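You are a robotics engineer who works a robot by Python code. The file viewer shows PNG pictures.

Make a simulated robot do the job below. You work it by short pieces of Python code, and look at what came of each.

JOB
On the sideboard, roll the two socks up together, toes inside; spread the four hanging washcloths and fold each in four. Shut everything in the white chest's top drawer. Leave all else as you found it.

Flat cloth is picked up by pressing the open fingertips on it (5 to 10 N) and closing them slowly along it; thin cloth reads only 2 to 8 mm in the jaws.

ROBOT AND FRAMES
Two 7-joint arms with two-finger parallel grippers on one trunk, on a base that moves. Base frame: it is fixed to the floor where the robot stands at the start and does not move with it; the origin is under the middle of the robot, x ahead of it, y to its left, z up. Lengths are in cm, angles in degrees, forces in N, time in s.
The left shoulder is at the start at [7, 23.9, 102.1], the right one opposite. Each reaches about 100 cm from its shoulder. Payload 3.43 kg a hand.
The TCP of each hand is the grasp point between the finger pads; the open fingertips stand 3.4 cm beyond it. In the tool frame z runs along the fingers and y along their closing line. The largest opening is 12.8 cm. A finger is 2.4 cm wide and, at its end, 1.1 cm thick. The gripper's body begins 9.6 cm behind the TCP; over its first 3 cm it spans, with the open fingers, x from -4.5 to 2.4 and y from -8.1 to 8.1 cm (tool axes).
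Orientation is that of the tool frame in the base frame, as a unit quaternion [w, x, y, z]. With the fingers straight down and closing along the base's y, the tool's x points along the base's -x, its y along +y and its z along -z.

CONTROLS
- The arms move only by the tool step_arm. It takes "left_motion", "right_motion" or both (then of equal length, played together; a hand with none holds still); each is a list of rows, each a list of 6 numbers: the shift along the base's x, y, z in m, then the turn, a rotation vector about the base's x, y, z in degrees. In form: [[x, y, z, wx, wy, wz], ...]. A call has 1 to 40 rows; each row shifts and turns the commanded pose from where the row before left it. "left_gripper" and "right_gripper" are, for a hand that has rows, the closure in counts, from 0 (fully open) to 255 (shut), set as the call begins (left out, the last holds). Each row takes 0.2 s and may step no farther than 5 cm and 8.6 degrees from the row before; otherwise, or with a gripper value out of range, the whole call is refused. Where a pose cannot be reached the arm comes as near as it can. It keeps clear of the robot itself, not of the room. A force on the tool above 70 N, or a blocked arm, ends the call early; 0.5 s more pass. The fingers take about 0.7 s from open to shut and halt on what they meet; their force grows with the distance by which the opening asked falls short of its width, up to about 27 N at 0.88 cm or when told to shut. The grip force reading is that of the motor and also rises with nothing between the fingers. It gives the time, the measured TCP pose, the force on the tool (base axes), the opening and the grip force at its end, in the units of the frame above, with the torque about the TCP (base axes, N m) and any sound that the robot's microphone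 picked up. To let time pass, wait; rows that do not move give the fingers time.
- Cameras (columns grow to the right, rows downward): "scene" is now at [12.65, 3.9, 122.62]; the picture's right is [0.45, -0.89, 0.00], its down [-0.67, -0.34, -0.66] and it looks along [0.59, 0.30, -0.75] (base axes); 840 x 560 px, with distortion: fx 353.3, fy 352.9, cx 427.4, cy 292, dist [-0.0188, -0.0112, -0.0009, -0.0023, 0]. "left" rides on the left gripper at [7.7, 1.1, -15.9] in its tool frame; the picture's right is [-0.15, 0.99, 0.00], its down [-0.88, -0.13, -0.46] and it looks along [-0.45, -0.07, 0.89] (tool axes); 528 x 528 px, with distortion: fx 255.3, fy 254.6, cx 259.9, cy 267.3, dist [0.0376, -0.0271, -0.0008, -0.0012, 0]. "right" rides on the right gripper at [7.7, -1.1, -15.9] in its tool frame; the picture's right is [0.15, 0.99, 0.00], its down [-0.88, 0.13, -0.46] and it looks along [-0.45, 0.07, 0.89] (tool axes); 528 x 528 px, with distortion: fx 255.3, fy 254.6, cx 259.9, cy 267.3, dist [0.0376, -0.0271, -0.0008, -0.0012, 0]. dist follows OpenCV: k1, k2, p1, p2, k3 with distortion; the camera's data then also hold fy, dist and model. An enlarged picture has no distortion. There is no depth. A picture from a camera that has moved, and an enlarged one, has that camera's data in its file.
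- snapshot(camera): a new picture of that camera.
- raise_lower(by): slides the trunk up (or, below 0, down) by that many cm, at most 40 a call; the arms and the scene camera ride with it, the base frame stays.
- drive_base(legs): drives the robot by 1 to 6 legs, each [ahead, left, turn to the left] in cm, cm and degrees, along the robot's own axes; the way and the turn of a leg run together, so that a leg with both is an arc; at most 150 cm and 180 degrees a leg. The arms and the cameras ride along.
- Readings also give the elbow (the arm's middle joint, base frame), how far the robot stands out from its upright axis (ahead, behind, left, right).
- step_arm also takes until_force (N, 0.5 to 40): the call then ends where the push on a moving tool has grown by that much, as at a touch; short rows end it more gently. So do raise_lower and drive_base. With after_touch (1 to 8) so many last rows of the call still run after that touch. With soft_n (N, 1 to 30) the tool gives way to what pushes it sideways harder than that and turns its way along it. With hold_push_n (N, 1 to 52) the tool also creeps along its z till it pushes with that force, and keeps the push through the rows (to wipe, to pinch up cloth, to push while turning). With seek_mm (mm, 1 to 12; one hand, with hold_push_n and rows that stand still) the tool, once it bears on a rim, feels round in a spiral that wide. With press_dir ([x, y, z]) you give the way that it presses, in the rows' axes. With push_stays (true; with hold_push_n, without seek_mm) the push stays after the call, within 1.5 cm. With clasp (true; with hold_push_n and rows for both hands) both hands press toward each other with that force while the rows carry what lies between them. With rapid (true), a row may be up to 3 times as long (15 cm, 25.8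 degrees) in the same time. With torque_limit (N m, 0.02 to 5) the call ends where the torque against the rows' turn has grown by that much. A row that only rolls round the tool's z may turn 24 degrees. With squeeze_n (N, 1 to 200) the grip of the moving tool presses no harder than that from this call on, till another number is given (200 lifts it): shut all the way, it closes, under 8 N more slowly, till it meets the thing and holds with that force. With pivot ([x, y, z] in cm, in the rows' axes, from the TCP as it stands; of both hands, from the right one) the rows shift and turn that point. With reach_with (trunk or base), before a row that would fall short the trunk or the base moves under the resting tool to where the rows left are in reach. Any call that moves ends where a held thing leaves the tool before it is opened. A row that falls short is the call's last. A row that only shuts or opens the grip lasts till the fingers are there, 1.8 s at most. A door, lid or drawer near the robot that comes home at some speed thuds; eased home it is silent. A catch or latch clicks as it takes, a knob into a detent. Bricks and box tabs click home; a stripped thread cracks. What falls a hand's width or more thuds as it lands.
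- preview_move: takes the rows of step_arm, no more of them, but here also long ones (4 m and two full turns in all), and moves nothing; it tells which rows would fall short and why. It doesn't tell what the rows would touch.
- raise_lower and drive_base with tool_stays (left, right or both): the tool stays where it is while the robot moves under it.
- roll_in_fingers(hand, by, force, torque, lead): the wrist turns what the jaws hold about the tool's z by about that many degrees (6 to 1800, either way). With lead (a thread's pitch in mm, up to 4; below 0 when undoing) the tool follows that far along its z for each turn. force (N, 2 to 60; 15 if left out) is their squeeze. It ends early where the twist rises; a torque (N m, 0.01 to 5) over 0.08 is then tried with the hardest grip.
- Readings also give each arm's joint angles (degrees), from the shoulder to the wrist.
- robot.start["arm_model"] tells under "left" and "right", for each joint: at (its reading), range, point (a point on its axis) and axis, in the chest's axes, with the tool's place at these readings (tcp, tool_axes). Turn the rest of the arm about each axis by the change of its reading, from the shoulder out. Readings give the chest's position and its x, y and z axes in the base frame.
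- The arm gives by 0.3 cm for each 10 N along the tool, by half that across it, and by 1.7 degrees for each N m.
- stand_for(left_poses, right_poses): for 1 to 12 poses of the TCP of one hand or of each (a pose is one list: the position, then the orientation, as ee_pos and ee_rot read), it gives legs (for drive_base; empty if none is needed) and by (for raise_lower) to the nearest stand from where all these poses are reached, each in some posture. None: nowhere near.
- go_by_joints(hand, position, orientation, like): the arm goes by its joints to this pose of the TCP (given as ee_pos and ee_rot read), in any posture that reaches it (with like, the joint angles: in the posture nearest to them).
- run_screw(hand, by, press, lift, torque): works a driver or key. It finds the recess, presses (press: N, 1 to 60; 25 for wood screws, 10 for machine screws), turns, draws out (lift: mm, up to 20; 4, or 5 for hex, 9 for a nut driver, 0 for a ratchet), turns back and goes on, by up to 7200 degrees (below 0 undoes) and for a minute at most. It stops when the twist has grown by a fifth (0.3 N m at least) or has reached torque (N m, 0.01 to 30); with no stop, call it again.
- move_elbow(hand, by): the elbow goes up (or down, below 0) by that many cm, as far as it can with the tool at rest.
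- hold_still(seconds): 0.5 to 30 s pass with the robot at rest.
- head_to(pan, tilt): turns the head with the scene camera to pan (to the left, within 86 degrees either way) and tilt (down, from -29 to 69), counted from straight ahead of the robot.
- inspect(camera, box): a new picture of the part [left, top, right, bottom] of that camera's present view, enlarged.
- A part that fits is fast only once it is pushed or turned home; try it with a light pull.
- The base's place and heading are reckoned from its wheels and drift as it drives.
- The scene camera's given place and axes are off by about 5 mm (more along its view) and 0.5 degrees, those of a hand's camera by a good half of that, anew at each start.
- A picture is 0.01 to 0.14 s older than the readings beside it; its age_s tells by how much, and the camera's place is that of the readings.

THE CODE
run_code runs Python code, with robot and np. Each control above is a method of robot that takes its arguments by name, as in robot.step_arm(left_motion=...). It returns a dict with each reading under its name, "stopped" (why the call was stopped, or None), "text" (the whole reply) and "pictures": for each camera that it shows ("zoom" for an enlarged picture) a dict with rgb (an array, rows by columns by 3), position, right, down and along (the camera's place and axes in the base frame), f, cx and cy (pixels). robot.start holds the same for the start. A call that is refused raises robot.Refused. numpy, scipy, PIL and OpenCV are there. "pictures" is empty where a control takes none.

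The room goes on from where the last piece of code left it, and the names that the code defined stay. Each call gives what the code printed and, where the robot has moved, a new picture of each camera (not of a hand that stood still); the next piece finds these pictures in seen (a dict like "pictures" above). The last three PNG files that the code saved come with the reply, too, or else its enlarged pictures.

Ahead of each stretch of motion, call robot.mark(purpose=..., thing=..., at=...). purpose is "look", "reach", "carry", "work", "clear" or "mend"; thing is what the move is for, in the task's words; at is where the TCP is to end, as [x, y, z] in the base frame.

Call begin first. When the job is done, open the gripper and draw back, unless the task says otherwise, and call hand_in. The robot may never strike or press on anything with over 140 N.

Request:
begin()

```text
The code runs in /workdir/runs/start0.
t: 0.0
left_ee_pos: [45.33, 55.31, 92.5]
left_ee_rot: [0.0, 0.0, 1.0, -0.001]
left_force: [0.0, 0.0, 0.0]
left_wrist_torque: [0.0, 0.0, 0.0]
left_width: 12.81
left_grip_force: 0.3
left_joint angles: [-8.4, 109.5, 13.0, 107.3, 109.5, -87.9, 20.7]
left_elbow: [12.3, 64.1, 116.5]
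right_ee_pos: [51.19, 10.07, 88.56]
right_ee_rot: [-0.001, 0.0, 1.0, 0.0]
right_force: [0.0, 0.0, 0.0]
right_wrist_torque: [0.0, 0.0, 0.0]
right_width: 12.81
right_grip_force: 0.0
right_joint angles: [87.1, 1.5, -70.3, 96.4, -90.9, 109.7, -85.9]
right_elbow: [49.9, -22.0, 101.0]
trunk travel left (down, up): [-50.1, 43.9]
robot x, y, heading: [0.31, 0.03, 0.1]
stands out: [58.0, 30.0, 72.0, 31.0]
chest position: [0.35, 0.24, 102.05]
chest axes: [[1.0, 0.0, -0.0035], [0.0, 1.0, -0.0024], [0.0035, 0.0024, 1.0]]
head pan, tilt: [26.5, 48.3]
at 0 s; pictures: scene, right, left
```

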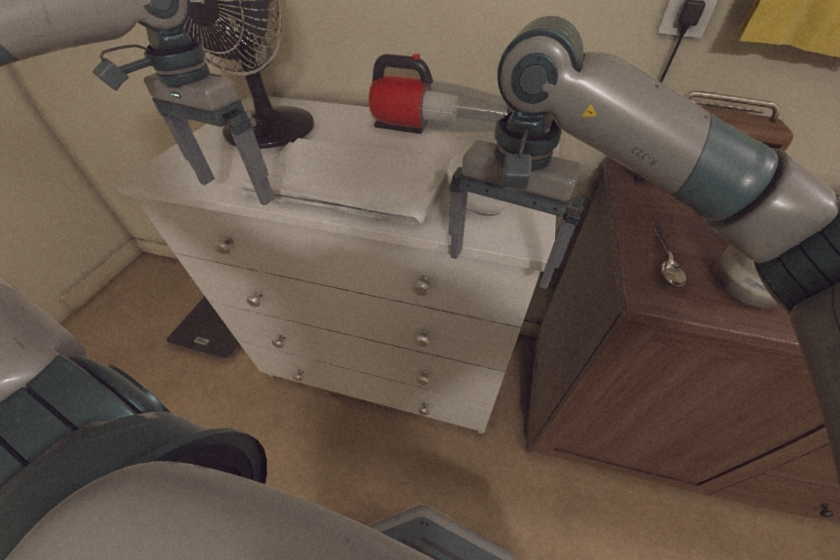

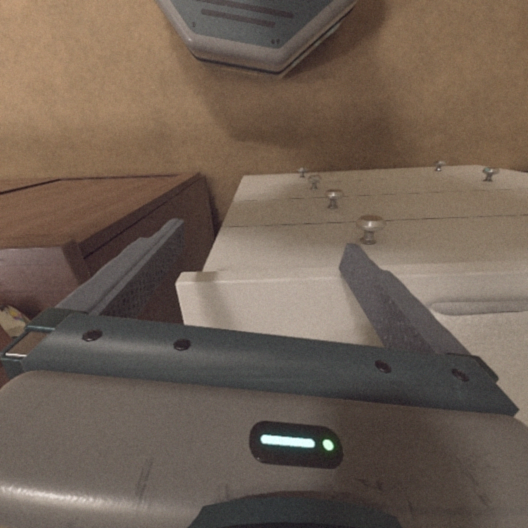

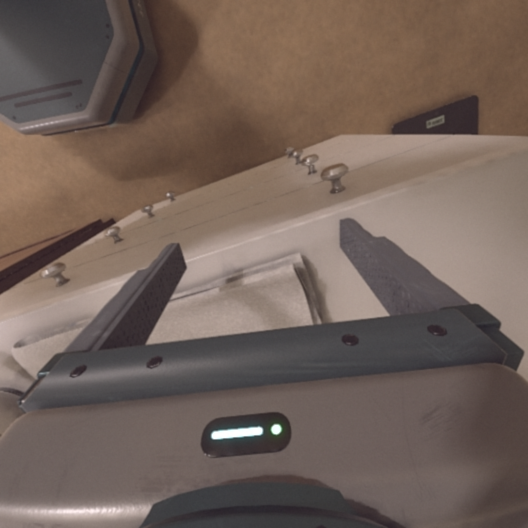

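```python
import numpy as np, cv2, json
from PIL import Image
S=robot.start
print(S.keys())
print({k:(v if k!='rgb' else v.shape) for k,v in S['pictures']['scene'].items()})
print(S['arm_model'])
def save(p,name,scale=1):
    im=Image.fromarray(p['rgb'] if isinstance(p,dict) else p)
    if scale!=1: im=im.resize((int(im.width*scale),int(im.height*scale)),Image.LANCZOS)
    im.save(name)
PIC={}
PIC['s0']=S['pictures']['scene'];PIC['l0']=S['pictures']['left'];PIC['r0']=S['pictures']['right']
robot.mark(purpose="look",thing="sideboard, socks and washcloths",at=[51.19,10.07,88.56])
r=robot.head_to(pan=-40,tilt=25)
print(r['text'])
```

```text
dict_keys(['stopped', 'text', 't', 'left_ee_pos', 'left_ee_rot', 'left_force', 'left_wrist_torque', 'left_width', 'left_grip_force', 'left_joint angles', 'left_elbow', 'right_ee_pos', 'right_ee_rot', 'right_force', 'right_wrist_torque', 'right_width', 'right_grip_force', 'right_joint angles', 'right_elbow', 'trunk travel left (down, up)', 'robot x, y, heading', 'stands out', 'chest position', 'chest axes', 'head pan, tilt', 'pictures', 'arm_model'])
{'position': array([ 12.65,   3.9 , 122.62]), 'right': array([ 4.468e-01, -8.946e-01,  6.000e-04]), 'down': array([-0.6705, -0.3353, -0.6619]), 'along': array([ 0.5923,  0.2954, -0.7496]), 'f': 353.3, 'cx': 427.4, 'cy': 292.0, 'fy': 352.9, 'dist': array([-0.0188, -0.0112, -0.0009, -0.0023,  0.    ]), 'model': 'radial', 'age_s': 0.02, 'rgb': (560, 840, 3)}
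{'left': {'at': [-8.39, 109.55, 12.99, 107.34, 109.52, -87.89, 20.67], 'range': [[-66.0, 170.0], [-23.0, 147.0], [-147.0, 147.0], [2.0, 144.0], [-164.0, 164.0], [-115.0, 115.0], [-172.0, 172.0]], 'point': [[6.65, 16.09, 0.1], [6.65, 23.7, 0.12], [7.26, 35.8, 4.4], [11.94, 63.79, 14.63], [23.13, 62.86, 15.39], [44.53, 54.79, 14.66], [44.57, 54.81, 9.16]], 'axis': [[0.0, -1.0, -0.0024], [0.9898, 0.0003, -0.1425], [-0.0477, -0.9416, -0.3334], [0.0915, 0.3282, -0.9401], [-0.9353, 0.3525, 0.032], [-0.3528, -0.9357, -0.0056], [-0.0065, -0.0035, 1.0]], 'slides': [False, False, False, False, False, False, False], 'tcp': [44.69, 54.87, -8.94], 'tool_axes': [[-1.0, 0.0, -0.0065], [-0.0001, 1.0, 0.0035], [0.0065, 0.0035, -1.0]]}, 'right': {'at': [87.1, 1.54, -70.29, 96.4, -90.92, 109.71, -85.87], 'range': [[-66.0, 170.0], [-23.0, 147.0], [-147.0, 147.0], [2.0, 144.0], [-164.0, 164.0], [-115.0, 115.0], [-172.0, 172.0]], 'point': [[6.65, -16.57, 0.02], [6.65, -24.19, 0.0], [19.48, -24.53, -0.6], [49.56, -22.27, -0.92], [52.06, -11.91, 2.73], [50.45, 9.54, 10.54], [50.48, 9.57, 5.04]], 'axis': [[0.0, -1.0, -0.0024], [-0.0471, 0.0024, -0.9989], [0.9985, -0.0268, -0.0472], [0.0353, -0.3394, 0.94], [-0.0703, 0.9374, 0.3411], [-0.9973, -0.0727, -0.0059], [0.0056, 0.0045, -1.0]], 'slides': [False, False, False, False, False, False, False], 'tcp': [50.58, 9.65, -13.06], 'tool_axes': [[-1.0, -0.0007, -0.0056], [-0.0007, 1.0, 0.0045], [0.0056, 0.0045, -1.0]]}}
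t: 1.8
left_ee_pos: [45.32, 55.32, 92.49]
left_ee_rot: [-0.001, 0.0, 1.0, -0.001]
left_force: [0.4, 0.1, 0.0]
left_wrist_torque: [-0.02, 0.08, 0.0]
left_width: 12.81
left_grip_force: 0.1
left_joint angles: [-8.4, 109.5, 13.0, 107.3, 109.6, -87.9, 20.6]
left_elbow: [12.3, 64.1, 116.5]
right_ee_pos: [51.18, 10.09, 88.56]
right_ee_rot: [-0.001, -0.001, 1.0, -0.001]
right_force: [0.1, 0.0, -0.1]
right_wrist_torque: [0.0, 0.02, -0.02]
right_width: 12.81
right_grip_force: 0.0
right_joint angles: [87.1, 1.5, -70.3, 96.3, -90.9, 109.7, -85.9]
right_elbow: [49.9, -22.0, 101.0]
trunk travel left (down, up): [-50.1, 43.9]
robot x, y, heading: [0.31, 0.03, 0.1]
stands out: [58.0, 30.0, 72.0, 31.0]
chest position: [0.35, 0.24, 102.05]
chest axes: [[1.0, 0.0, -0.0035], [0.0, 1.0, -0.0024], [0.0035, 0.0024, 1.0]]
head pan, tilt: [-40.0, 25.0]
at 2 s; pictures: scene
```

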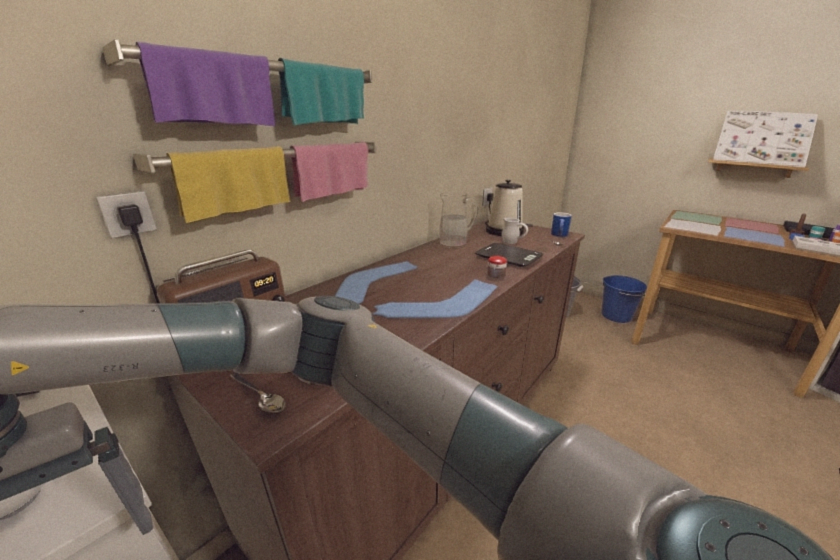

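```python
PIC['s1']=seen['scene']
def ray(p,u,v):
    if 'dist' in p and p.get('dist') is not None and np.any(np.array(p['dist'])!=0):
        K=np.array([[p['f'],0,p['cx']],[0,p.get('fy',p['f']),p['cy']],[0,0,1.]])
        x,y=cv2.undistortPointsIter(np.array([[[u,v]]],float),K,np.array(p['dist'],float),None,None,(3,50,1e-9))[0,0]
    else:
        x=(u-p['cx'])/p['f']; y=(v-p['cy'])/p.get('fy',p['f'])
    d=x*np.array(p['right'])+y*np.array(p['down'])+np.array(p['along'])
    return np.array(p['position'],float),d/np.linalg.norm(d)
def onplane(p,u,v,z=None,n=None,d0=None):
    o,d=ray(p,u,v)
    if z is not None: n=np.array([0,0,1.]); d0=z
    n=np.array(n,float)
    return o+d*(d0-o@n)/(d@n)
def proj(p,X):
    X=np.atleast_2d(np.array(X,float))-np.array(p['position'])
    x=X@np.array(p['right']);y=X@np.array(p['down']);z=X@np.array(p['along'])
    x=x/z;y=y/z
    if 'dist' in p and p.get('dist') is not None:
        k1,k2,p1,p2,k3=p['dist']; r2=x*x+y*y; rad=1+k1*r2+k2*r2*r2+k3*r2**3
        x,y=x*rad+2*p1*x*y+p2*(r2+2*x*x), y*rad+p1*(r2+2*y*y)+2*p2*x*y
    return np.stack([x*p['f']+p['cx'],y*p.get('fy',p['f'])+p['cy']],1)
def tri(*obs):
    A=np.zeros((3,3));b=np.zeros(3);R=[]
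    for p,u,v in obs:
        o,d=ray(p,u,v);M=np.eye(3)-np.outer(d,d);A+=M;b+=M@o;R.append((o,M))
    X=np.linalg.solve(A,b)
    return X,[round(float(np.linalg.norm(M@(X-o))),2) for o,M in R]
np.set_printoptions(precision=2,suppress=True,linewidth=150)
z1=robot.inspect(camera='scene',box=[90,20,400,240])['pictures']['zoom']
z2=robot.inspect(camera='scene',box=[300,160,600,360])['pictures']['zoom']
print({k:(v if k!='rgb' else v.shape) for k,v in z1.items()})
PIC['z1']=z1;PIC['z2']=z2
```

```text
{'position': array([ 12.73,  -5.84, 126.28]), 'right': array([-0.64, -0.77,  0.  ]), 'down': array([-0.33,  0.27, -0.91]), 'along': array([ 0.69, -0.58, -0.42]), 'f': 843.8, 'cx': 878.2, 'cy': 688.4, 'age_s': 0.023, 'rgb': (564, 840, 3)}
at 2 s; pictures: 004_zoom.png, 005_zoom.png
```

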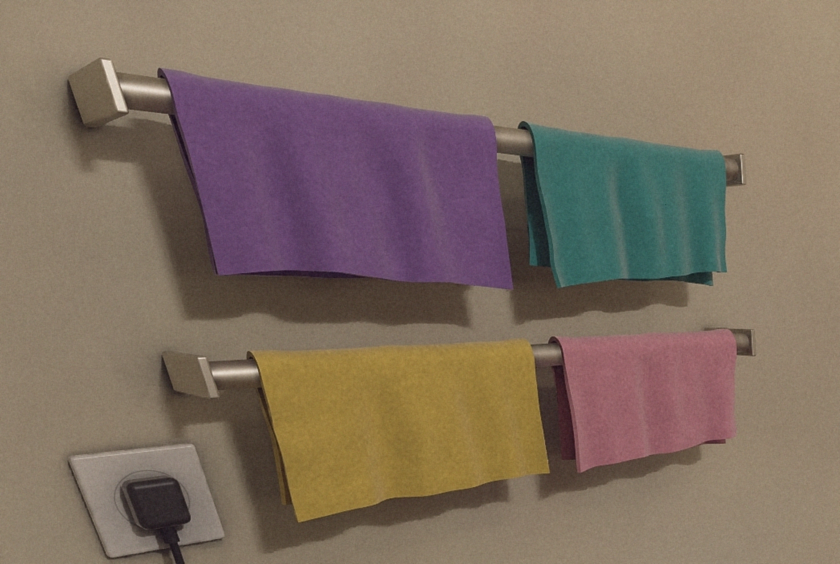

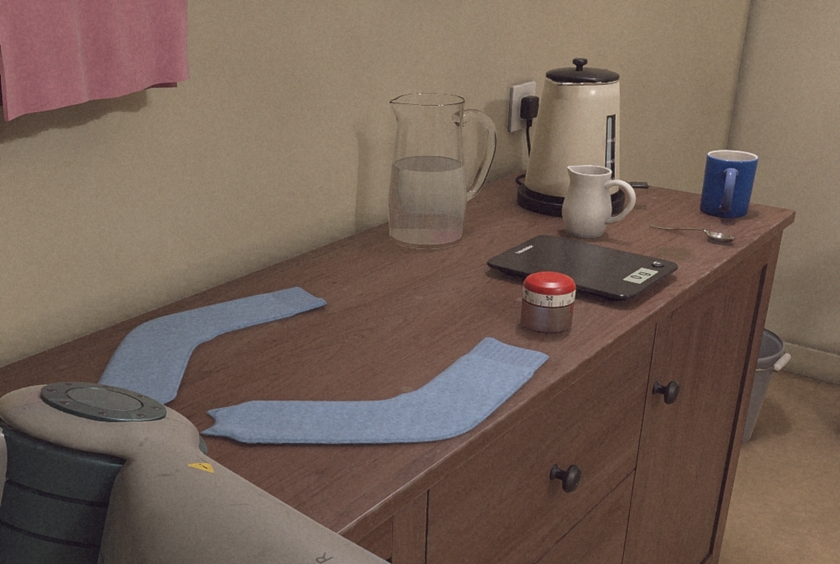

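```python
s0,s1,l0,r0=PIC['s0'],PIC['s1'],PIC['l0'],PIC['r0']
print('sb corner',tri((s0,622,313),(s1,262,467),(r0,80,241)))
print('sb foot',onplane(s0,527,450,z=0),onplane(r0,204,175,z=0))
print('chest top right corner',tri((s0,546,265),(r0,176,283)))
print('knob top right',tri((s0,422,286),(r0,370,225),(l0,54,270)))
print('knob top left',tri((s0,224,245),(l0,335,173)))
print('chest foot',onplane(s0,485,433,z=0),onplane(s0,259,370,z=0))
print('spoon',tri((s0,675,272),(s1,272,403)))
save(s0,'a.png',2);save(s1,'b.png',2)
```

```text
sb corner (array([57.44, -9.47, 78.16]), [0.86, 1.26, 0.88])
sb foot [61.39 -9.08  0.  ] [ 59.89 -10.35   0.  ]
chest top right corner (array([54.46,  4.38, 86.51]), [0.73, 0.73])
knob top right (array([50.97, 23.84, 74.72]), [0.49, 0.43, 0.28])
knob top left (array([42.82, 64.83, 75.58]), [0.05, 0.05])
chest foot [60.5   5.54  0.  ] [44.05 92.56  0.  ]
spoon (array([ 73.93, -17.05,  76.55]), [0.12, 0.12])
at 2 s; pictures: a.png, b.png
```

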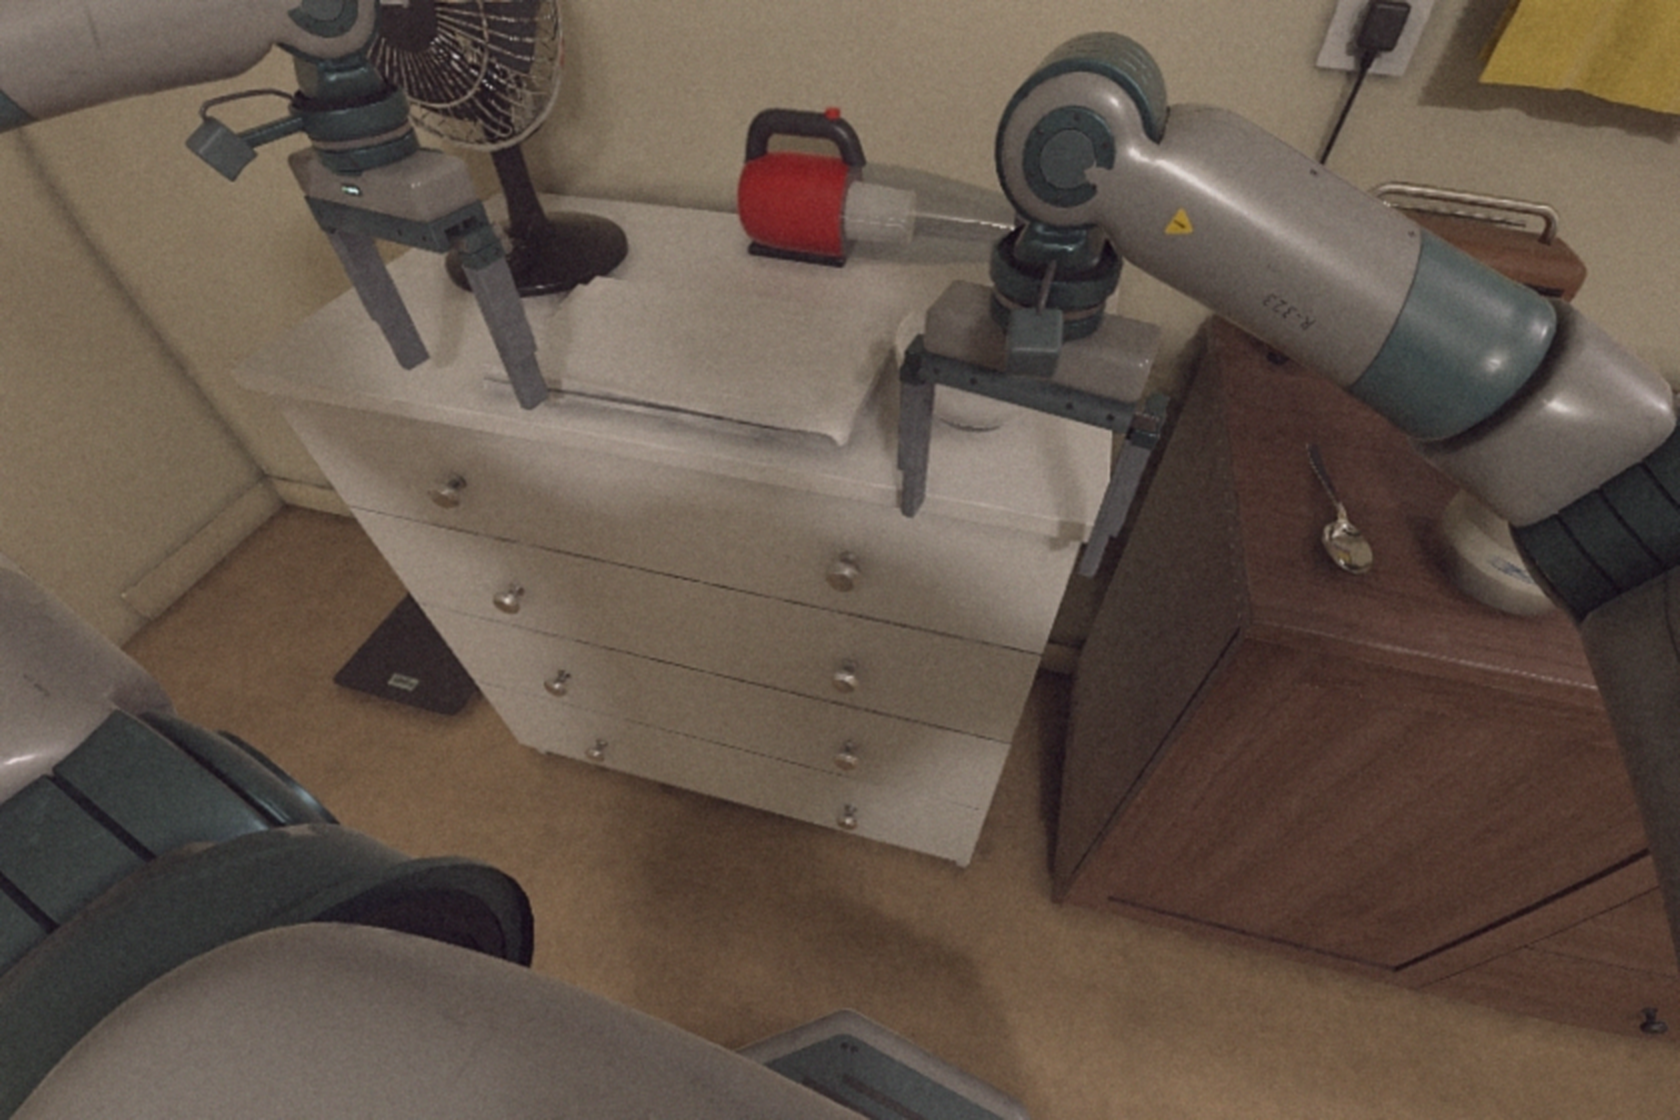

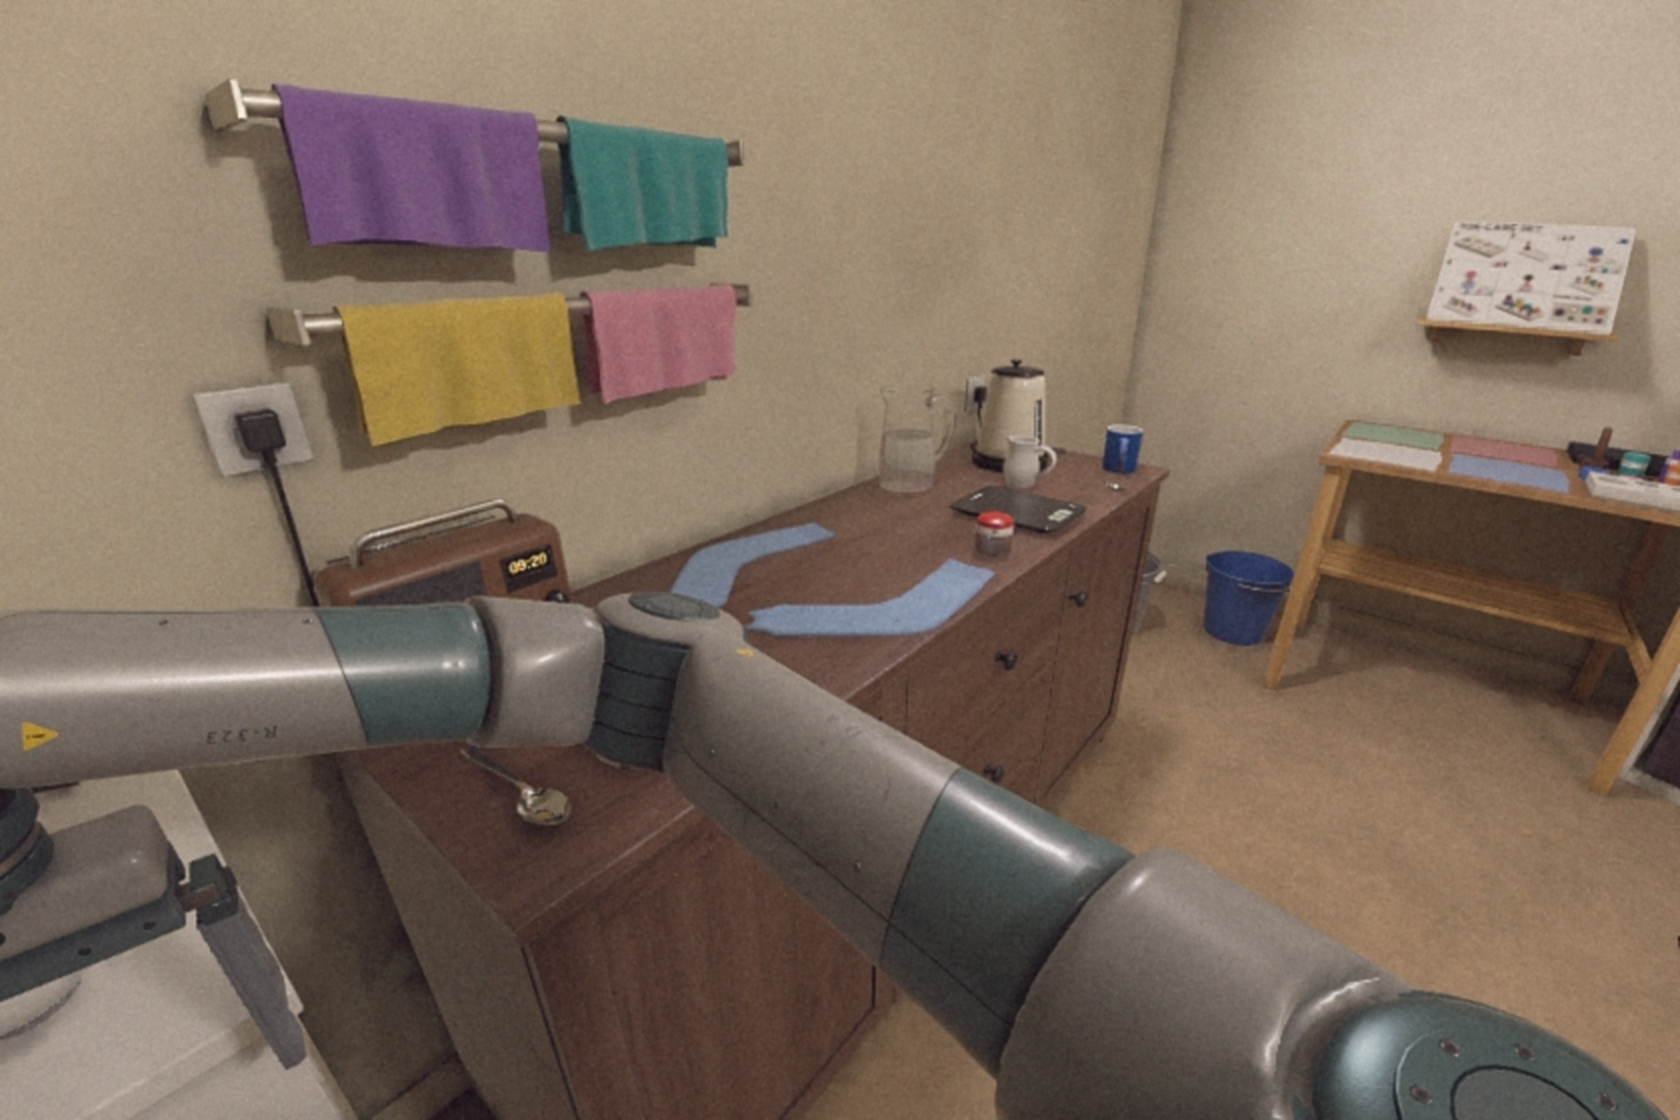

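```python
TH=np.radians(11.0)
def W(X):
    X=np.array(X,float); c,s=np.cos(TH),np.sin(TH)
    return np.stack([X[...,0]*c+X[...,1]*s,-X[...,0]*s+X[...,1]*c,X[...,2]],-1)
def B(X):
    X=np.array(X,float); c,s=np.cos(TH),np.sin(TH)
    return np.stack([X[...,0]*c-X[...,1]*s,X[...,0]*s+X[...,1]*c,X[...,2]],-1)
for zz in (75,77,79):
  print(zz)
  for n,(u,v) in dict(fl=(524,933),fr=(1168,470),br=(1052,448),back=(600,582),back2=(860,484),s1toe=(750,620),s1cuff=(972,566),s2end=(825,530),s2heel=(705,547),timer=(993,555),jug=(906,485),radio=(570,598),spoon=(545,810),bowl=(620,765)).items():
    print(n,W(onplane(s1,u/2,v/2,z=zz)),end='; ')
  print()
  for n,(u,v) in dict(fl=(1250,625),bl=(1213,320),f2=(1595,685)).items():
    print(n,W(onplane(s0,u/2,v/2,z=zz)),end='; ')
  print()
print(W([61.39,-9.08,0]),W([54.46,4.38,86.5]),W([50.97,23.84,74.72]),W([42.82,64.83,75.58]),W([60.5,5.54,0]))
```

```text
75
fl [ 58.14 -22.48  75.  ]; fr [  60.91 -202.41   75.  ]; br [  94.94 -204.21   75.  ]; back [114.56 -66.37  75.  ]; back2 [ 115.88 -139.67   75.  ]; s1toe [ 84.47 -73.11  75.  ]; s1cuff [  68.66 -113.18   75.  ]; s2end [ 101.43 -110.07   75.  ]; s2heel [113.12 -88.37  75.  ]; timer [  68.25 -120.24   75.  ]; jug [ 106.69 -146.27   75.  ]; radio [112.85 -59.68  75.  ]; spoon [ 70.32 -31.29  75.  ]; bowl [ 70.48 -40.28  75.  ]; 
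fl [ 58.27 -21.53  75.  ]; bl [113.17 -21.66  75.  ]; f2 [ 59.35 -49.84  75.  ]; 
77
fl [ 56.32 -21.92  77.  ]; fr [  58.98 -194.83   77.  ]; br [  91.69 -196.56   77.  ]; back [110.53 -64.1   77.  ]; back2 [ 111.8  -134.54   77.  ]; s1toe [ 81.62 -70.58  77.  ]; s1cuff [  66.43 -109.08   77.  ]; s2end [  97.91 -106.09   77.  ]; s2heel [109.15 -85.24  77.  ]; timer [  66.04 -115.87   77.  ]; jug [ 102.97 -140.88   77.  ]; radio [108.89 -57.67  77.  ]; spoon [ 68.02 -30.39  77.  ]; bowl [ 68.17 -39.03  77.  ]; 
fl [ 56.38 -20.57  77.  ]; bl [108.97 -20.69  77.  ]; f2 [ 57.41 -47.69  77.  ]; 
79
fl [ 54.5  -21.36  79.  ]; fr [  57.05 -187.26   79.  ]; br [  88.43 -188.92   79.  ]; back [106.51 -61.83  79.  ]; back2 [ 107.73 -129.42   79.  ]; s1toe [ 78.77 -68.04  79.  ]; s1cuff [  64.2  -104.99   79.  ]; s2end [  94.4  -102.12   79.  ]; s2heel [105.18 -82.11  79.  ]; timer [  63.82 -111.5    79.  ]; jug [  99.26 -135.49   79.  ]; radio [104.94 -55.66  79.  ]; spoon [ 65.72 -29.48  79.  ]; bowl [ 65.87 -37.78  79.  ]; 
fl [ 54.48 -19.61  79.  ]; bl [104.77 -19.72  79.  ]; f2 [ 55.47 -45.53  79.  ]; 
[ 58.53 -20.63   0.  ] [54.3  -6.09 86.5 ] [54.58 13.68 74.72] [54.4  55.47 75.58] [60.45 -6.11  0.  ]
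at 2 s; pictures: none, as the robot has not moved
```

```python
import datetime
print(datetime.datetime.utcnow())
PIC['rz']=robot.inspect(camera='right',box=[160,150,440,330])['pictures']['zoom']
PIC['lz']=robot.inspect(camera='left',box=[260,120,400,240])['pictures']['zoom']
PIC['lz2']=robot.inspect(camera='left',box=[0,210,140,350])['pictures']['zoom']
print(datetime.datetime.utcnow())
```

```text
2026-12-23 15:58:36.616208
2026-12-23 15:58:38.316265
at 2 s; pictures: 006_zoom.png, 007_zoom.png, 008_zoom.png
```

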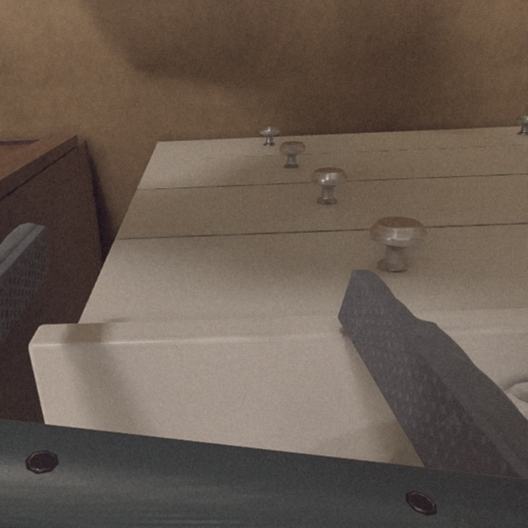

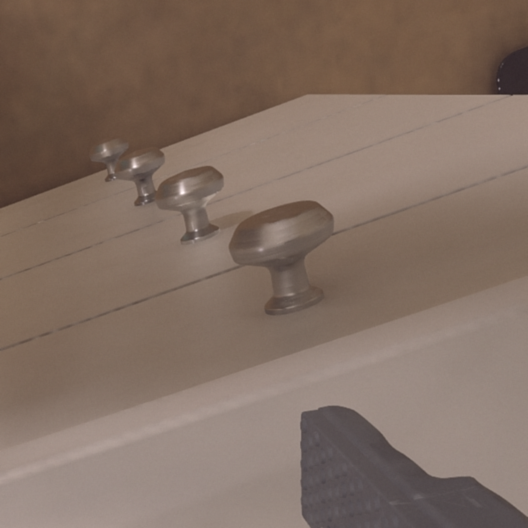

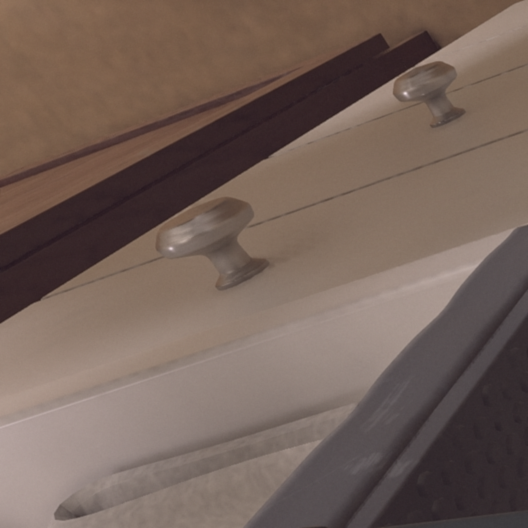

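```python
kR,e=tri((PIC['rz'],398,231),(PIC['lz2'],205,226),(s0,421.5,286.5));print(kR,W(kR),e)
kRb,e=tri((PIC['rz'],393,267),(PIC['lz2'],242,274));print(kRb,W(kRb),e)
kL,e=tri((PIC['lz'],282,232),(s0,223,246));print(kL,W(kL),e)
print('knob2',W(tri((PIC['rz'],329,177),(PIC['lz2'],425,80),(s0,422.5,339.5))[0]))
print('angle',np.degrees(np.arctan2(kR[0]-kL[0],kL[1]-kR[1])))
print('head dia',57/PIC['rz']['f']*np.linalg.norm(kR-PIC['rz']['position']))
print('corner',[ (W(x),e) for x,e in [tri((PIC['rz'],29,345),(s0,547.5,262.5))]])
print('towel corner',[ (W(x),e) for x,e in [tri((PIC['lz2'],55,517),(s0,422,221))]])
from scipy.spatial.transform import Rotation as Rot
AM=S['arm_model']
def fk(hand,q,chest=None,axes=None):
    m=AM[hand];R=np.eye(3);t=np.zeros(3);pts=[]
    for i in range(7):
        a=np.array(m['axis'][i]);a=a/np.linalg.norm(a);p=np.array(m['point'][i])
        pts.append(R@p+t)
        Ri=Rot.from_rotvec(a*np.radians(q[i]-m['at'][i])).as_matrix()
        t=R@(p-Ri@p)+t;R=R@Ri
    tcp=R@np.array(m['tcp'])+t;T=R@np.array(m['tool_axes']).T
    if chest is not None:
        A=np.array(axes).T
        return A@tcp+chest,A@T,np.array(pts)@A.T+chest
    return tcp,T,np.array(pts)
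print(fk('left',S['left_joint angles'],np.array(S['chest position']),S['chest axes']))
print(fk('left',[0,0,0,0,0,0,0]))
print(fk('right',[0,0,0,0,0,0,0]))
```

```text
[50.76 23.82 74.79] [54.37 13.69 74.79] [0.46, 0.17, 0.5]
[53.09 23.96 74.45] [56.69 13.39 74.45] [0.08, 0.08]
[42.6  64.82 75.53] [54.18 55.5  75.53] [0.11, 0.11]
knob2 [54.32 13.69 57.73]
angle 11.262104582970984
head dia 3.984855162390572
corner [(array([54.02, -6.01, 87.15]), [0.56, 0.56])]
towel corner [(array([58.59, 14.97, 86.61]), [0.05, 0.05])]
(array([45.02, 55.11, 92.8 ]), array([[-1., -0.,  0.],
       [-0.,  1.,  0.],
       [-0.,  0., -1.]]), array([[  7.  ,  16.33, 102.09],
       [  7.  ,  23.94, 102.09],
       [  7.62,  36.05, 106.33],
       [ 12.34,  64.08, 116.45],
       [ 23.53,  63.16, 117.18],
       [ 44.94,  55.1 , 116.4 ],
       [ 44.96,  55.11, 110.9 ]]))
(array([  6.99,  23.92, -99.97]), array([[-1.,  0.,  0.],
       [ 0.,  1.,  0.],
       [-0.,  0., -1.]]), array([[  6.65,  16.09,   0.1 ],
       [  6.65,  23.7 ,   0.12],
       [  6.69,  23.73, -12.73],
       [ 10.06,  23.8 , -42.71],
       [  6.83,  23.82, -53.49],
       [  6.91,  23.87, -76.37],
       [  6.93,  23.88, -81.87]]))
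(array([   6.97,  -23.95, -100.1 ]), array([[-1., -0.,  0.],
       [-0.,  1.,  0.],
       [-0.,  0., -1.]]), array([[  6.65, -16.57,   0.02],
       [  6.65, -24.19,   0.  ],
       [  6.7 , -24.16, -12.85],
       [ 10.06, -24.08, -42.83],
       [  6.83, -24.06, -53.62],
       [  6.9 , -24.  , -76.5 ],
       [  6.91, -23.99, -82.  ]]))
at 2 s; pictures: none, as the robot has not moved
```

```python
from scipy.interpolate import PchipInterpolator
from scipy.spatial.transform import Slerp
TH=np.radians(11.2)
ST=dict(r)
def upd(r):
    global ST
    for k,v in r.items():
        if k!='pictures': ST[k]=v
    return r
def RZ(a): return Rot.from_euler('z',a,degrees=True)
def pose(h):
    q=ST[h+'_ee_rot']
    return W(ST[h+'_ee_pos']),RZ(-np.degrees(TH))*Rot.from_quat([q[1],q[2],q[3],q[0]])
def Rzy(z,y):
    z=np.array(z,float);z/=np.linalg.norm(z);y=np.array(y,float);y=y-z*(y@z);y/=np.linalg.norm(y)
    return Rot.from_matrix(np.stack([np.cross(y,z),y,z],1))
def Rp(down,yaw=0,roll=0):
    # fingers point 'down' degrees below the level, towards heading yaw; roll about tool z
    a=np.radians(down)
    return RZ(yaw)*Rzy([np.cos(a),0,-np.sin(a)],[0,1,0])*RZ(roll)
def quatB(R):
    q=(RZ(np.degrees(TH))*R).as_quat();return [q[3],q[0],q[1],q[2]]
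def path(wp,v=4.0,w=7.5,start=None,ease=True,nmin=1):
    # wp: {hand:[(pos,Rot),...]} in the room frame; gives {hand:(P,R)} sampled per row
    hs=list(wp);n=len(wp[hs[0]]);K={}
    for h in hs:
        p0,R0=start[h] if start else pose(h)
        P=[np.array(p0,float)];R=[R0]
        for p,r_ in wp[h]:
            P.append(P[-1] if p is None else np.array(p,float));R.append(R[-1] if r_ is None else r_)
        K[h]=(np.array(P),R)
    vs=v if hasattr(v,'__len__') else [v]*n
    T=[0]
    for i in range(n):
        d=max(max(np.linalg.norm(K[h][0][i+1]-K[h][0][i])/vs[i],np.degrees((K[h][1][i+1]*K[h][1][i].inv()).magnitude())/w) for h in hs)
        T.append(T[-1]+max(d,0.3))
    T=np.array(T)
    N=max(nmin,int(np.ceil(T[-1]+(1 if ease else 0))))
    while True:
        wt=np.ones(N)
        if ease and N>=3: wt[0]=0.55;wt[-1]=0.45
        s=np.concatenate([[0],np.cumsum(wt)]);s=s/s[-1]*T[-1];s[-1]=T[-1]
        out={};ok=True
        for h in hs:
            P=PchipInterpolator(T,K[h][0])(s);R=Slerp(T,Rot.concatenate(K[h][1]))(np.clip(s,0,T[-1]))
            out[h]=(P,R)
            if np.linalg.norm(np.diff(P,axis=0),axis=1).max()>4.9 or np.degrees((R[1:]*R[:-1].inv()).magnitude()).max()>8.5: ok=False
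        if ok: return out
        N+=1
def torows(P,R):
    d=B(np.diff(P,axis=0))/100;rv=B(np.degrees((R[1:]*R[:-1].inv()).as_rotvec()))
    return np.round(np.hstack([d,rv]),6).tolist()
def cnt(wcm): return int(np.clip(round(255*(1-wcm/12.8)),0,255))
def show(r=None):
    for h in('left','right'):
        p,R=pose(h);M=R.as_matrix()
        print(h[0].upper(),'p',p,'z',M[:,2],'y',M[:,1],'F',W(ST[h+'_force']),'w',ST[h+'_width'],'g',ST[h+'_grip_force'],'q',np.round(ST[h+'_joint angles']).astype(int),'el',np.round(W(ST[h+'_elbow'])))
    x,y,a=ST['robot x, y, heading'];print('t',ST['t'],'base',W([x,y,0])[:2],round(a-np.degrees(TH),1),'chest z',ST['chest position'][2],'out',ST['stands out'],'stopped',ST['stopped'])
def notes(r):
    for l in r['text'].split('\n'):
        if not any(l.startswith(k) for k in('t:','left_','right_','trunk travel','robot x','stands out','chest ','head pan','at ')): print('  >>',l)
def runrows(rows,grip=None,quiet=False,**kw):
    hs=list(rows);N=len(rows[hs[0]]);i=0;nch=int(np.ceil(N/40));L=int(np.ceil(N/nch))
    while i<N:
        a={h+'_motion':rows[h][i:i+L] for h in hs}
        if grip and i==0:
            for h,g in grip.items(): a[h+'_gripper']=cnt(g)
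        r=upd(robot.step_arm(**a,**kw));notes(r);i+=L
        if r['stopped']: break
    if not quiet: show()
    return r
def go(left=None,right=None,grip=None,v=4.0,w=7.5,still=0,quiet=False,ease=True,nmin=1,start=None,**kw):
    wp={h:x for h,x in(('left',left),('right',right)) if x is not None}
    o=path(wp,v,w,ease=ease,nmin=nmin,start=start)
    rows={h:torows(*o[h])+[[0]*6]*still for h in o}
    return runrows(rows,grip,quiet,**kw)
def prev(left=None,right=None,v=4.0,w=7.5):
    wp={h:x for h,x in(('left',left),('right',right)) if x is not None}
    o=path(wp,v,w);N=len(o[list(o)[0]][0])
    idx=np.arange(N) if N<=41 else np.round(np.linspace(0,N-1,41)).astype(int)
    r=robot.preview_move(**{h+'_motion':torows(o[h][0][idx],o[h][1][idx]) for h in o})
    print(N-1,'rows:',r['text']);return r
def mark(purpose,thing,at): robot.mark(purpose=purpose,thing=thing,at=[round(float(x),1) for x in B(at)])
print(W(kL),W(kR))
mark('reach',"white chest's top drawer",[53,55.3,76.5])
upd(robot.raise_lower(by=20,tool_stays='left'));show()
prev(left=[((46,51,91),Rp(65)),((46.5,55.3,82),Rp(45)),((53,55.3,76.5),Rp(45)),((28,55.3,76.5),Rp(45))])
```

```text
[54.38 55.31 75.53] [54.42 13.5  74.79]
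L p [55.24 45.47 92.47] z [-0. -0. -1.] y [ 0.19  0.98 -0.  ] F [-0.04 -0.2  -0.3 ] w 12.81 g 0.2 q [-32 105  11 111  94 -66  25] el [ 28.  61. 130.]
R p [ 52.18  -0.06 108.49] z [-0. -0. -1.] y [ 0.19  0.98 -0.  ] F [ 0.2  -0.04  0.  ] w 12.81 g 0.0 q [ 87   2 -70  96 -91 110 -86] el [ 45. -31. 121.]
t 5.5 base [ 0.31 -0.03] -11.1 chest z 122.06 out [58.0, 30.0, 73.0, 31.0] stopped None
26 rows: every row is in reach
at 5 s; pictures: scene, right
```

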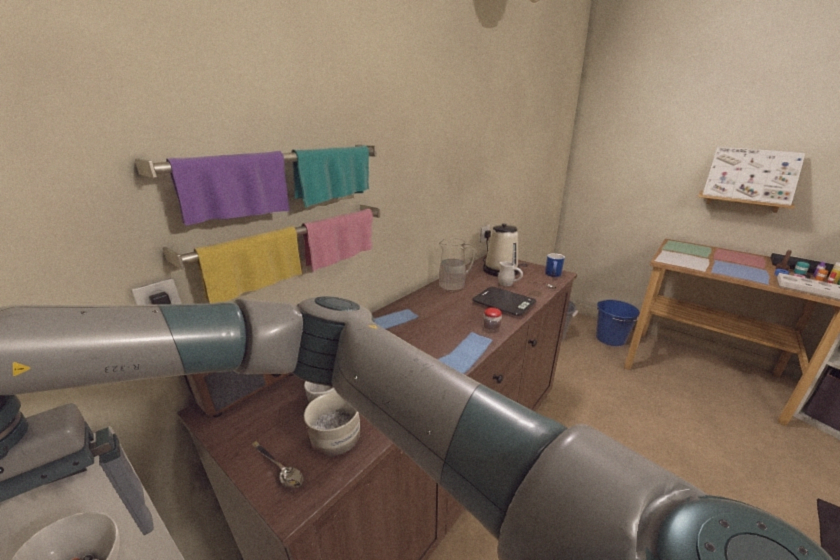

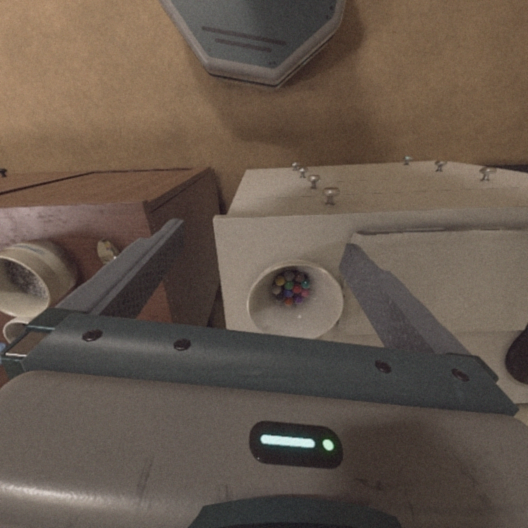

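```python
PIC['s2']=seen['scene'];PIC['r2']=seen['right']
s2=PIC['s2']
for n,a,b in [('rail up L',(116,52),(147,168)),('rail up R',(368,77),(373,151)),('rail lo L',(146,162),(175,257)),('rail lo R',(372,147),(377,212)),('purple BL',(156,122),(185,224)),('purple BR',(274,125),(289,211)),('yellow BR',(290,202),(302,273)),('pink BL',(303,201),(313,270)),('spoon',(272,403),(291,478)),('sbFL',(262,467),(284,543)),('sbFR',(584,235),(577,276)),('cuff',(497,286),(492,340))]:
    X,e=tri((s1,*a),(s2,*b));print(n,W(X),e)
mark('reach',"white chest's top drawer",[49,55.3,80.3])
go(left=[((47,50,92),Rp(68)),((46,54.5,85),Rp(48)),((49,55.3,80.3),Rp(45))],grip={'left':7})
```

```text
rail up L [100.1  -30.24 139.18] [0.09, 0.09]
rail up R [ 98.29 -89.3  139.59] [0.08, 0.08]
rail lo L [100.95 -30.56 120.24] [0.02, 0.02]
rail lo R [ 97.71 -88.89 120.78] [0.17, 0.17]
purple BL [ 98.37 -33.49 127.48] [0.08, 0.08]
purple BR [ 95.46 -56.37 126.8 ] [0.13, 0.13]
yellow BR [ 97.7  -58.66 108.47] [0.08, 0.08]
pink BL [ 98.06 -62.63 108.1 ] [0.0, 0.0]
spoon [ 63.42 -28.86  81.38] [0.02, 0.02]
sbFL [ 54.84 -21.56  78.48] [0.1, 0.1]
sbFR [  52.71 -173.52   82.69] [0.17, 0.17]
cuff [  57.54 -100.9    81.17] [0.0, 0.0]
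  >> left joints allow a turn about the tool's z of: [210.0, -360.0]
L p [48.92 55.23 80.46] z [ 0.71  0.   -0.71] y [0. 1. 0.] F [ 1.  -0.1  0.8] w 6.96 g 0.1 q [-34  32  44 117  51 -59  -7] el [-1. 50. 91.]
R p [ 52.19  -0.06 108.56] z [-0. -0. -1.] y [ 0.19  0.98 -0.  ] F [ 0.39 -0.08  0.2 ] w 12.81 g 0.0 q [ 87   2 -70  96 -91 110 -86] el [ 45. -31. 121.]
t 9.0 base [ 0.31 -0.03] -11.1 chest z 122.03 out [58.0, 30.0, 69.0, 31.0] stopped None
at 9 s; pictures: scene, left
```

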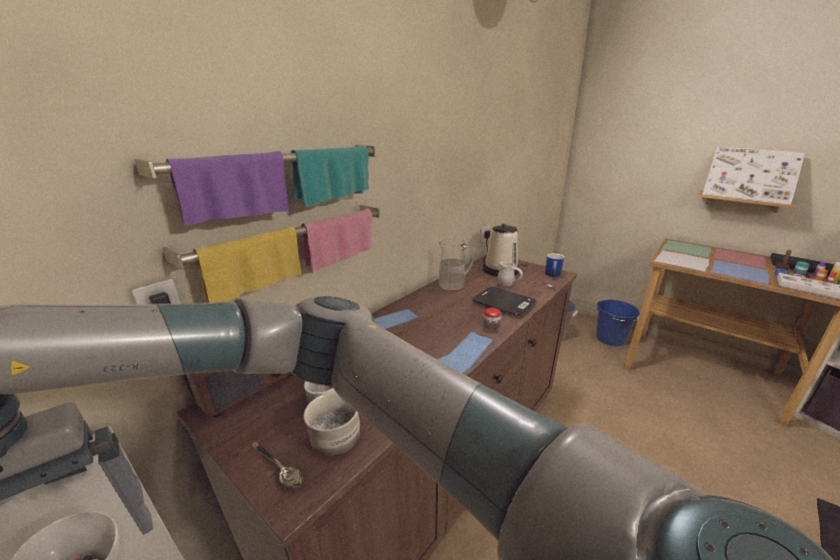

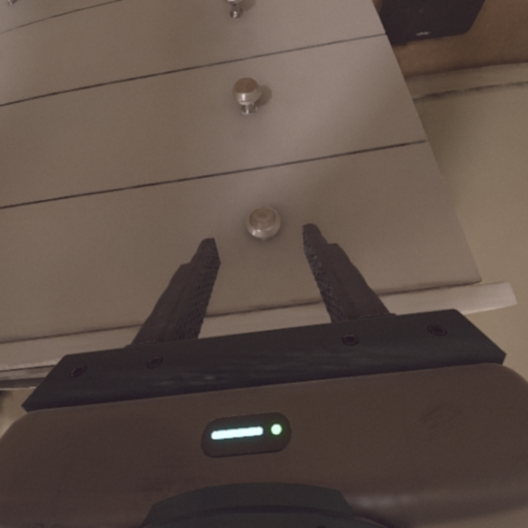

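```python
PIC['l1']=seen['left']
X,e=tri((PIC['lz'],282,232),(PIC['l1'],263.5,222.5));print(W(X),e)
X2,e=tri((PIC['lz'],190,188),(PIC['l1'],247,91));print(W(X2),e)
nB=B([1,0,0])
for uv in [(425,142),(480,280),(385,35),(0,207),(513,284),(516,304)]:
    print(uv,W(onplane(PIC['l1'],*uv,n=nB,d0=56.8)))
```

```text
[54.72 55.57 74.29] [0.05, 0.05]
[54.71 55.56 56.97] [0.08, 0.08]
(425, 142) [56.8  74.15 66.48]
(480, 280) [56.8  74.34 82.23]
(385, 35) [56.8  74.34 48.93]
(0, 207) [56.8  23.59 65.89]
(513, 284) [56.8  76.94 82.97]
(516, 304) [56.8  76.53 84.72]
at 9 s; pictures: none, as the robot has not moved
```

```python
mark('reach',"white chest's top drawer",[53.1,55.55,75.9])
go(left=[((53.1,55.55,75.9),Rp(45))],v=2.5,quiet=True)
def grip(**g):
    kw={k:g.pop(k) for k in list(g) if k not in('left','right')}
    n=kw.pop('n',1);quiet=kw.pop('quiet',False)
    return runrows({h:[[0]*6]*n for h in g},g,quiet,**kw)
grip(left=0)
mark('work',"white chest's top drawer",[28,55.55,75.9])
p,_=pose('left')
go(left=[(p+[-25,0,0],None)],v=2.5,soft_n=8)
```

```text
>> left joints allow a turn about the tool's z of: [260.0, -330.0]
  >> left joints allow a turn about the tool's z of: [260.0, -330.0]
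L p [53.07 55.63 75.87] z [ 0.71  0.   -0.71] y [-0.  1.  0.] F [1.27 3.32 1.  ] w 3.39 g 26.9 q [-27  33  37 108  48 -55  -9] el [ 3. 49. 90.]
R p [ 52.21   0.02 108.55] z [-0. -0. -1.] y [ 0.19  0.98 -0.  ] F [ 0.37 -0.18  0.6 ] w 12.81 g 0.2 q [ 87   2 -70  96 -91 110 -86] el [ 45. -31. 121.]
t 10.7 base [ 0.31 -0.02] -11.1 chest z 122.03 out [58.0, 30.0, 70.0, 31.0] stopped None
  >> left joints allow a turn about the tool's z of: [150.0, -240.0]
L p [28.21 55.87 75.88] z [ 0.71 -0.   -0.71] y [0. 1. 0.] F [ 2.78 10.97  0.  ] w 3.43 g 27.2 q [-61  17  49 120  70 -38 -29] el [-19.  43. 100.]
R p [ 52.24   0.01 108.54] z [-0. -0. -1.] y [ 0.19  0.98 -0.  ] F [ 0.29 -0.06  0.1 ] w 12.81 g 0.0 q [ 87   2 -70  96 -91 110 -86] el [ 45. -31. 121.]
t 13.5 base [ 0.31 -0.03] -11.1 chest z 122.03 out [58.0, 35.0, 66.0, 30.0] stopped None
at 14 s; pictures: scene, left
```

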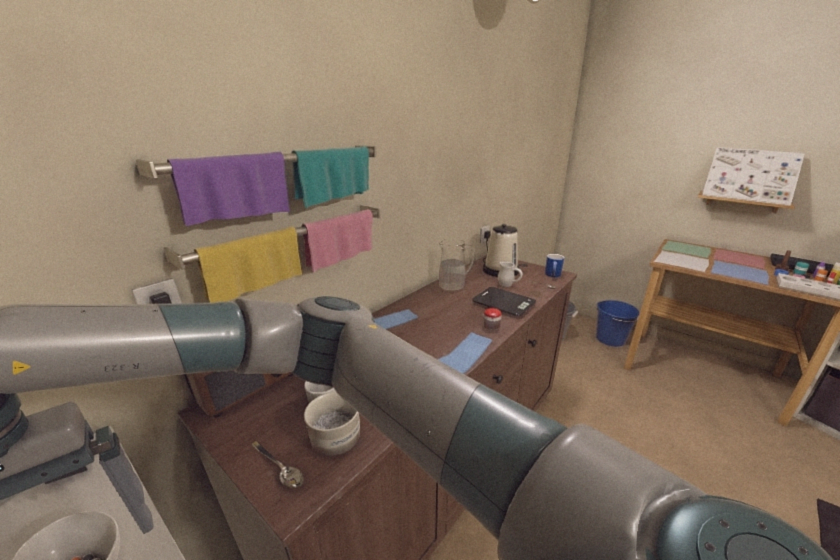

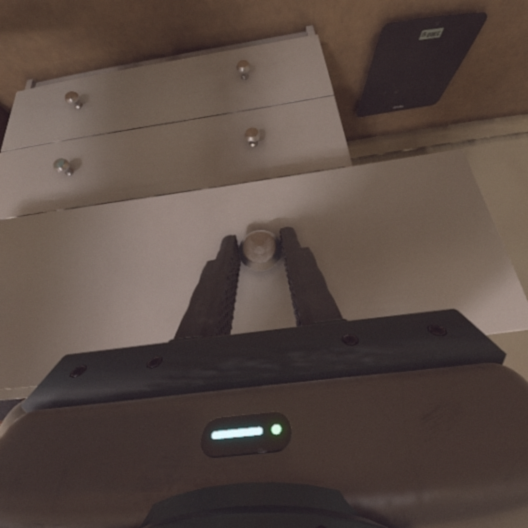

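```python
PIC['r3']=robot.snapshot(camera='right')['pictures']['right'];save(PIC['r3'],'a.png')
L=[((26.5,55.9,80),Rp(48)),((27,54,92),Rp(65)),((34,46,106),Rp(85,11))]
Rr=[((52,-2,108.5),None),((50,-15,108),Rp(88,11)),((44,-32,106),Rp(85,11))]
prev(left=L,right=Rr)
mark('clear',"white chest's top drawer",[34,46,106])
grip(left=6,quiet=True)
go(left=L,right=Rr)
```

```text
10 rows: left hand would fall short: row 7, 8, 9 (row 7: joint 4 at its end (1 is at the shoulder); short by 2.6 cm and 3.0 degrees; another posture of the arm reaches the last pose; with reach_with the robot looks for a place from which the rows are in reach)
  >> left joints allow a turn about the tool's z of: [150.0, -240.0]
  >> left hand out of reach, approached as far as the arm can: row 7 (row 7: joint 4 at its end (1 is at the shoulder); short by 2.9 cm and 4.0 degrees)
  >> left joints allow a turn about the tool's z of: [180.0, -160.0]
  >> right joints allow a turn about the tool's z of: [290.0, -50.0]
L p [27.87 52.17 96.49] z [ 0.33  0.   -0.95] y [-0.06  1.   -0.02] F [-0.45  0.8   0.  ] w 6.02 g 0.1 q [ -56   35   81  144   78 -100   12] el [-10.  54. 103.]
R p [ 47.58 -23.14 107.36] z [ 0.06  0.01 -1.  ] y [-0.19  0.98  0.  ] F [ 0.24 -0.86 -0.2 ] w 12.81 g 0.0 q [  94   36  -80  120  -84   98 -118] el [ 33. -54. 125.]
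t 17.7 base [ 0.31 -0.03] -11.1 chest z 122.09 out [55.0, 30.0, 63.0, 54.0] stopped None
at 18 s; pictures: scene, right, left, a.png
```

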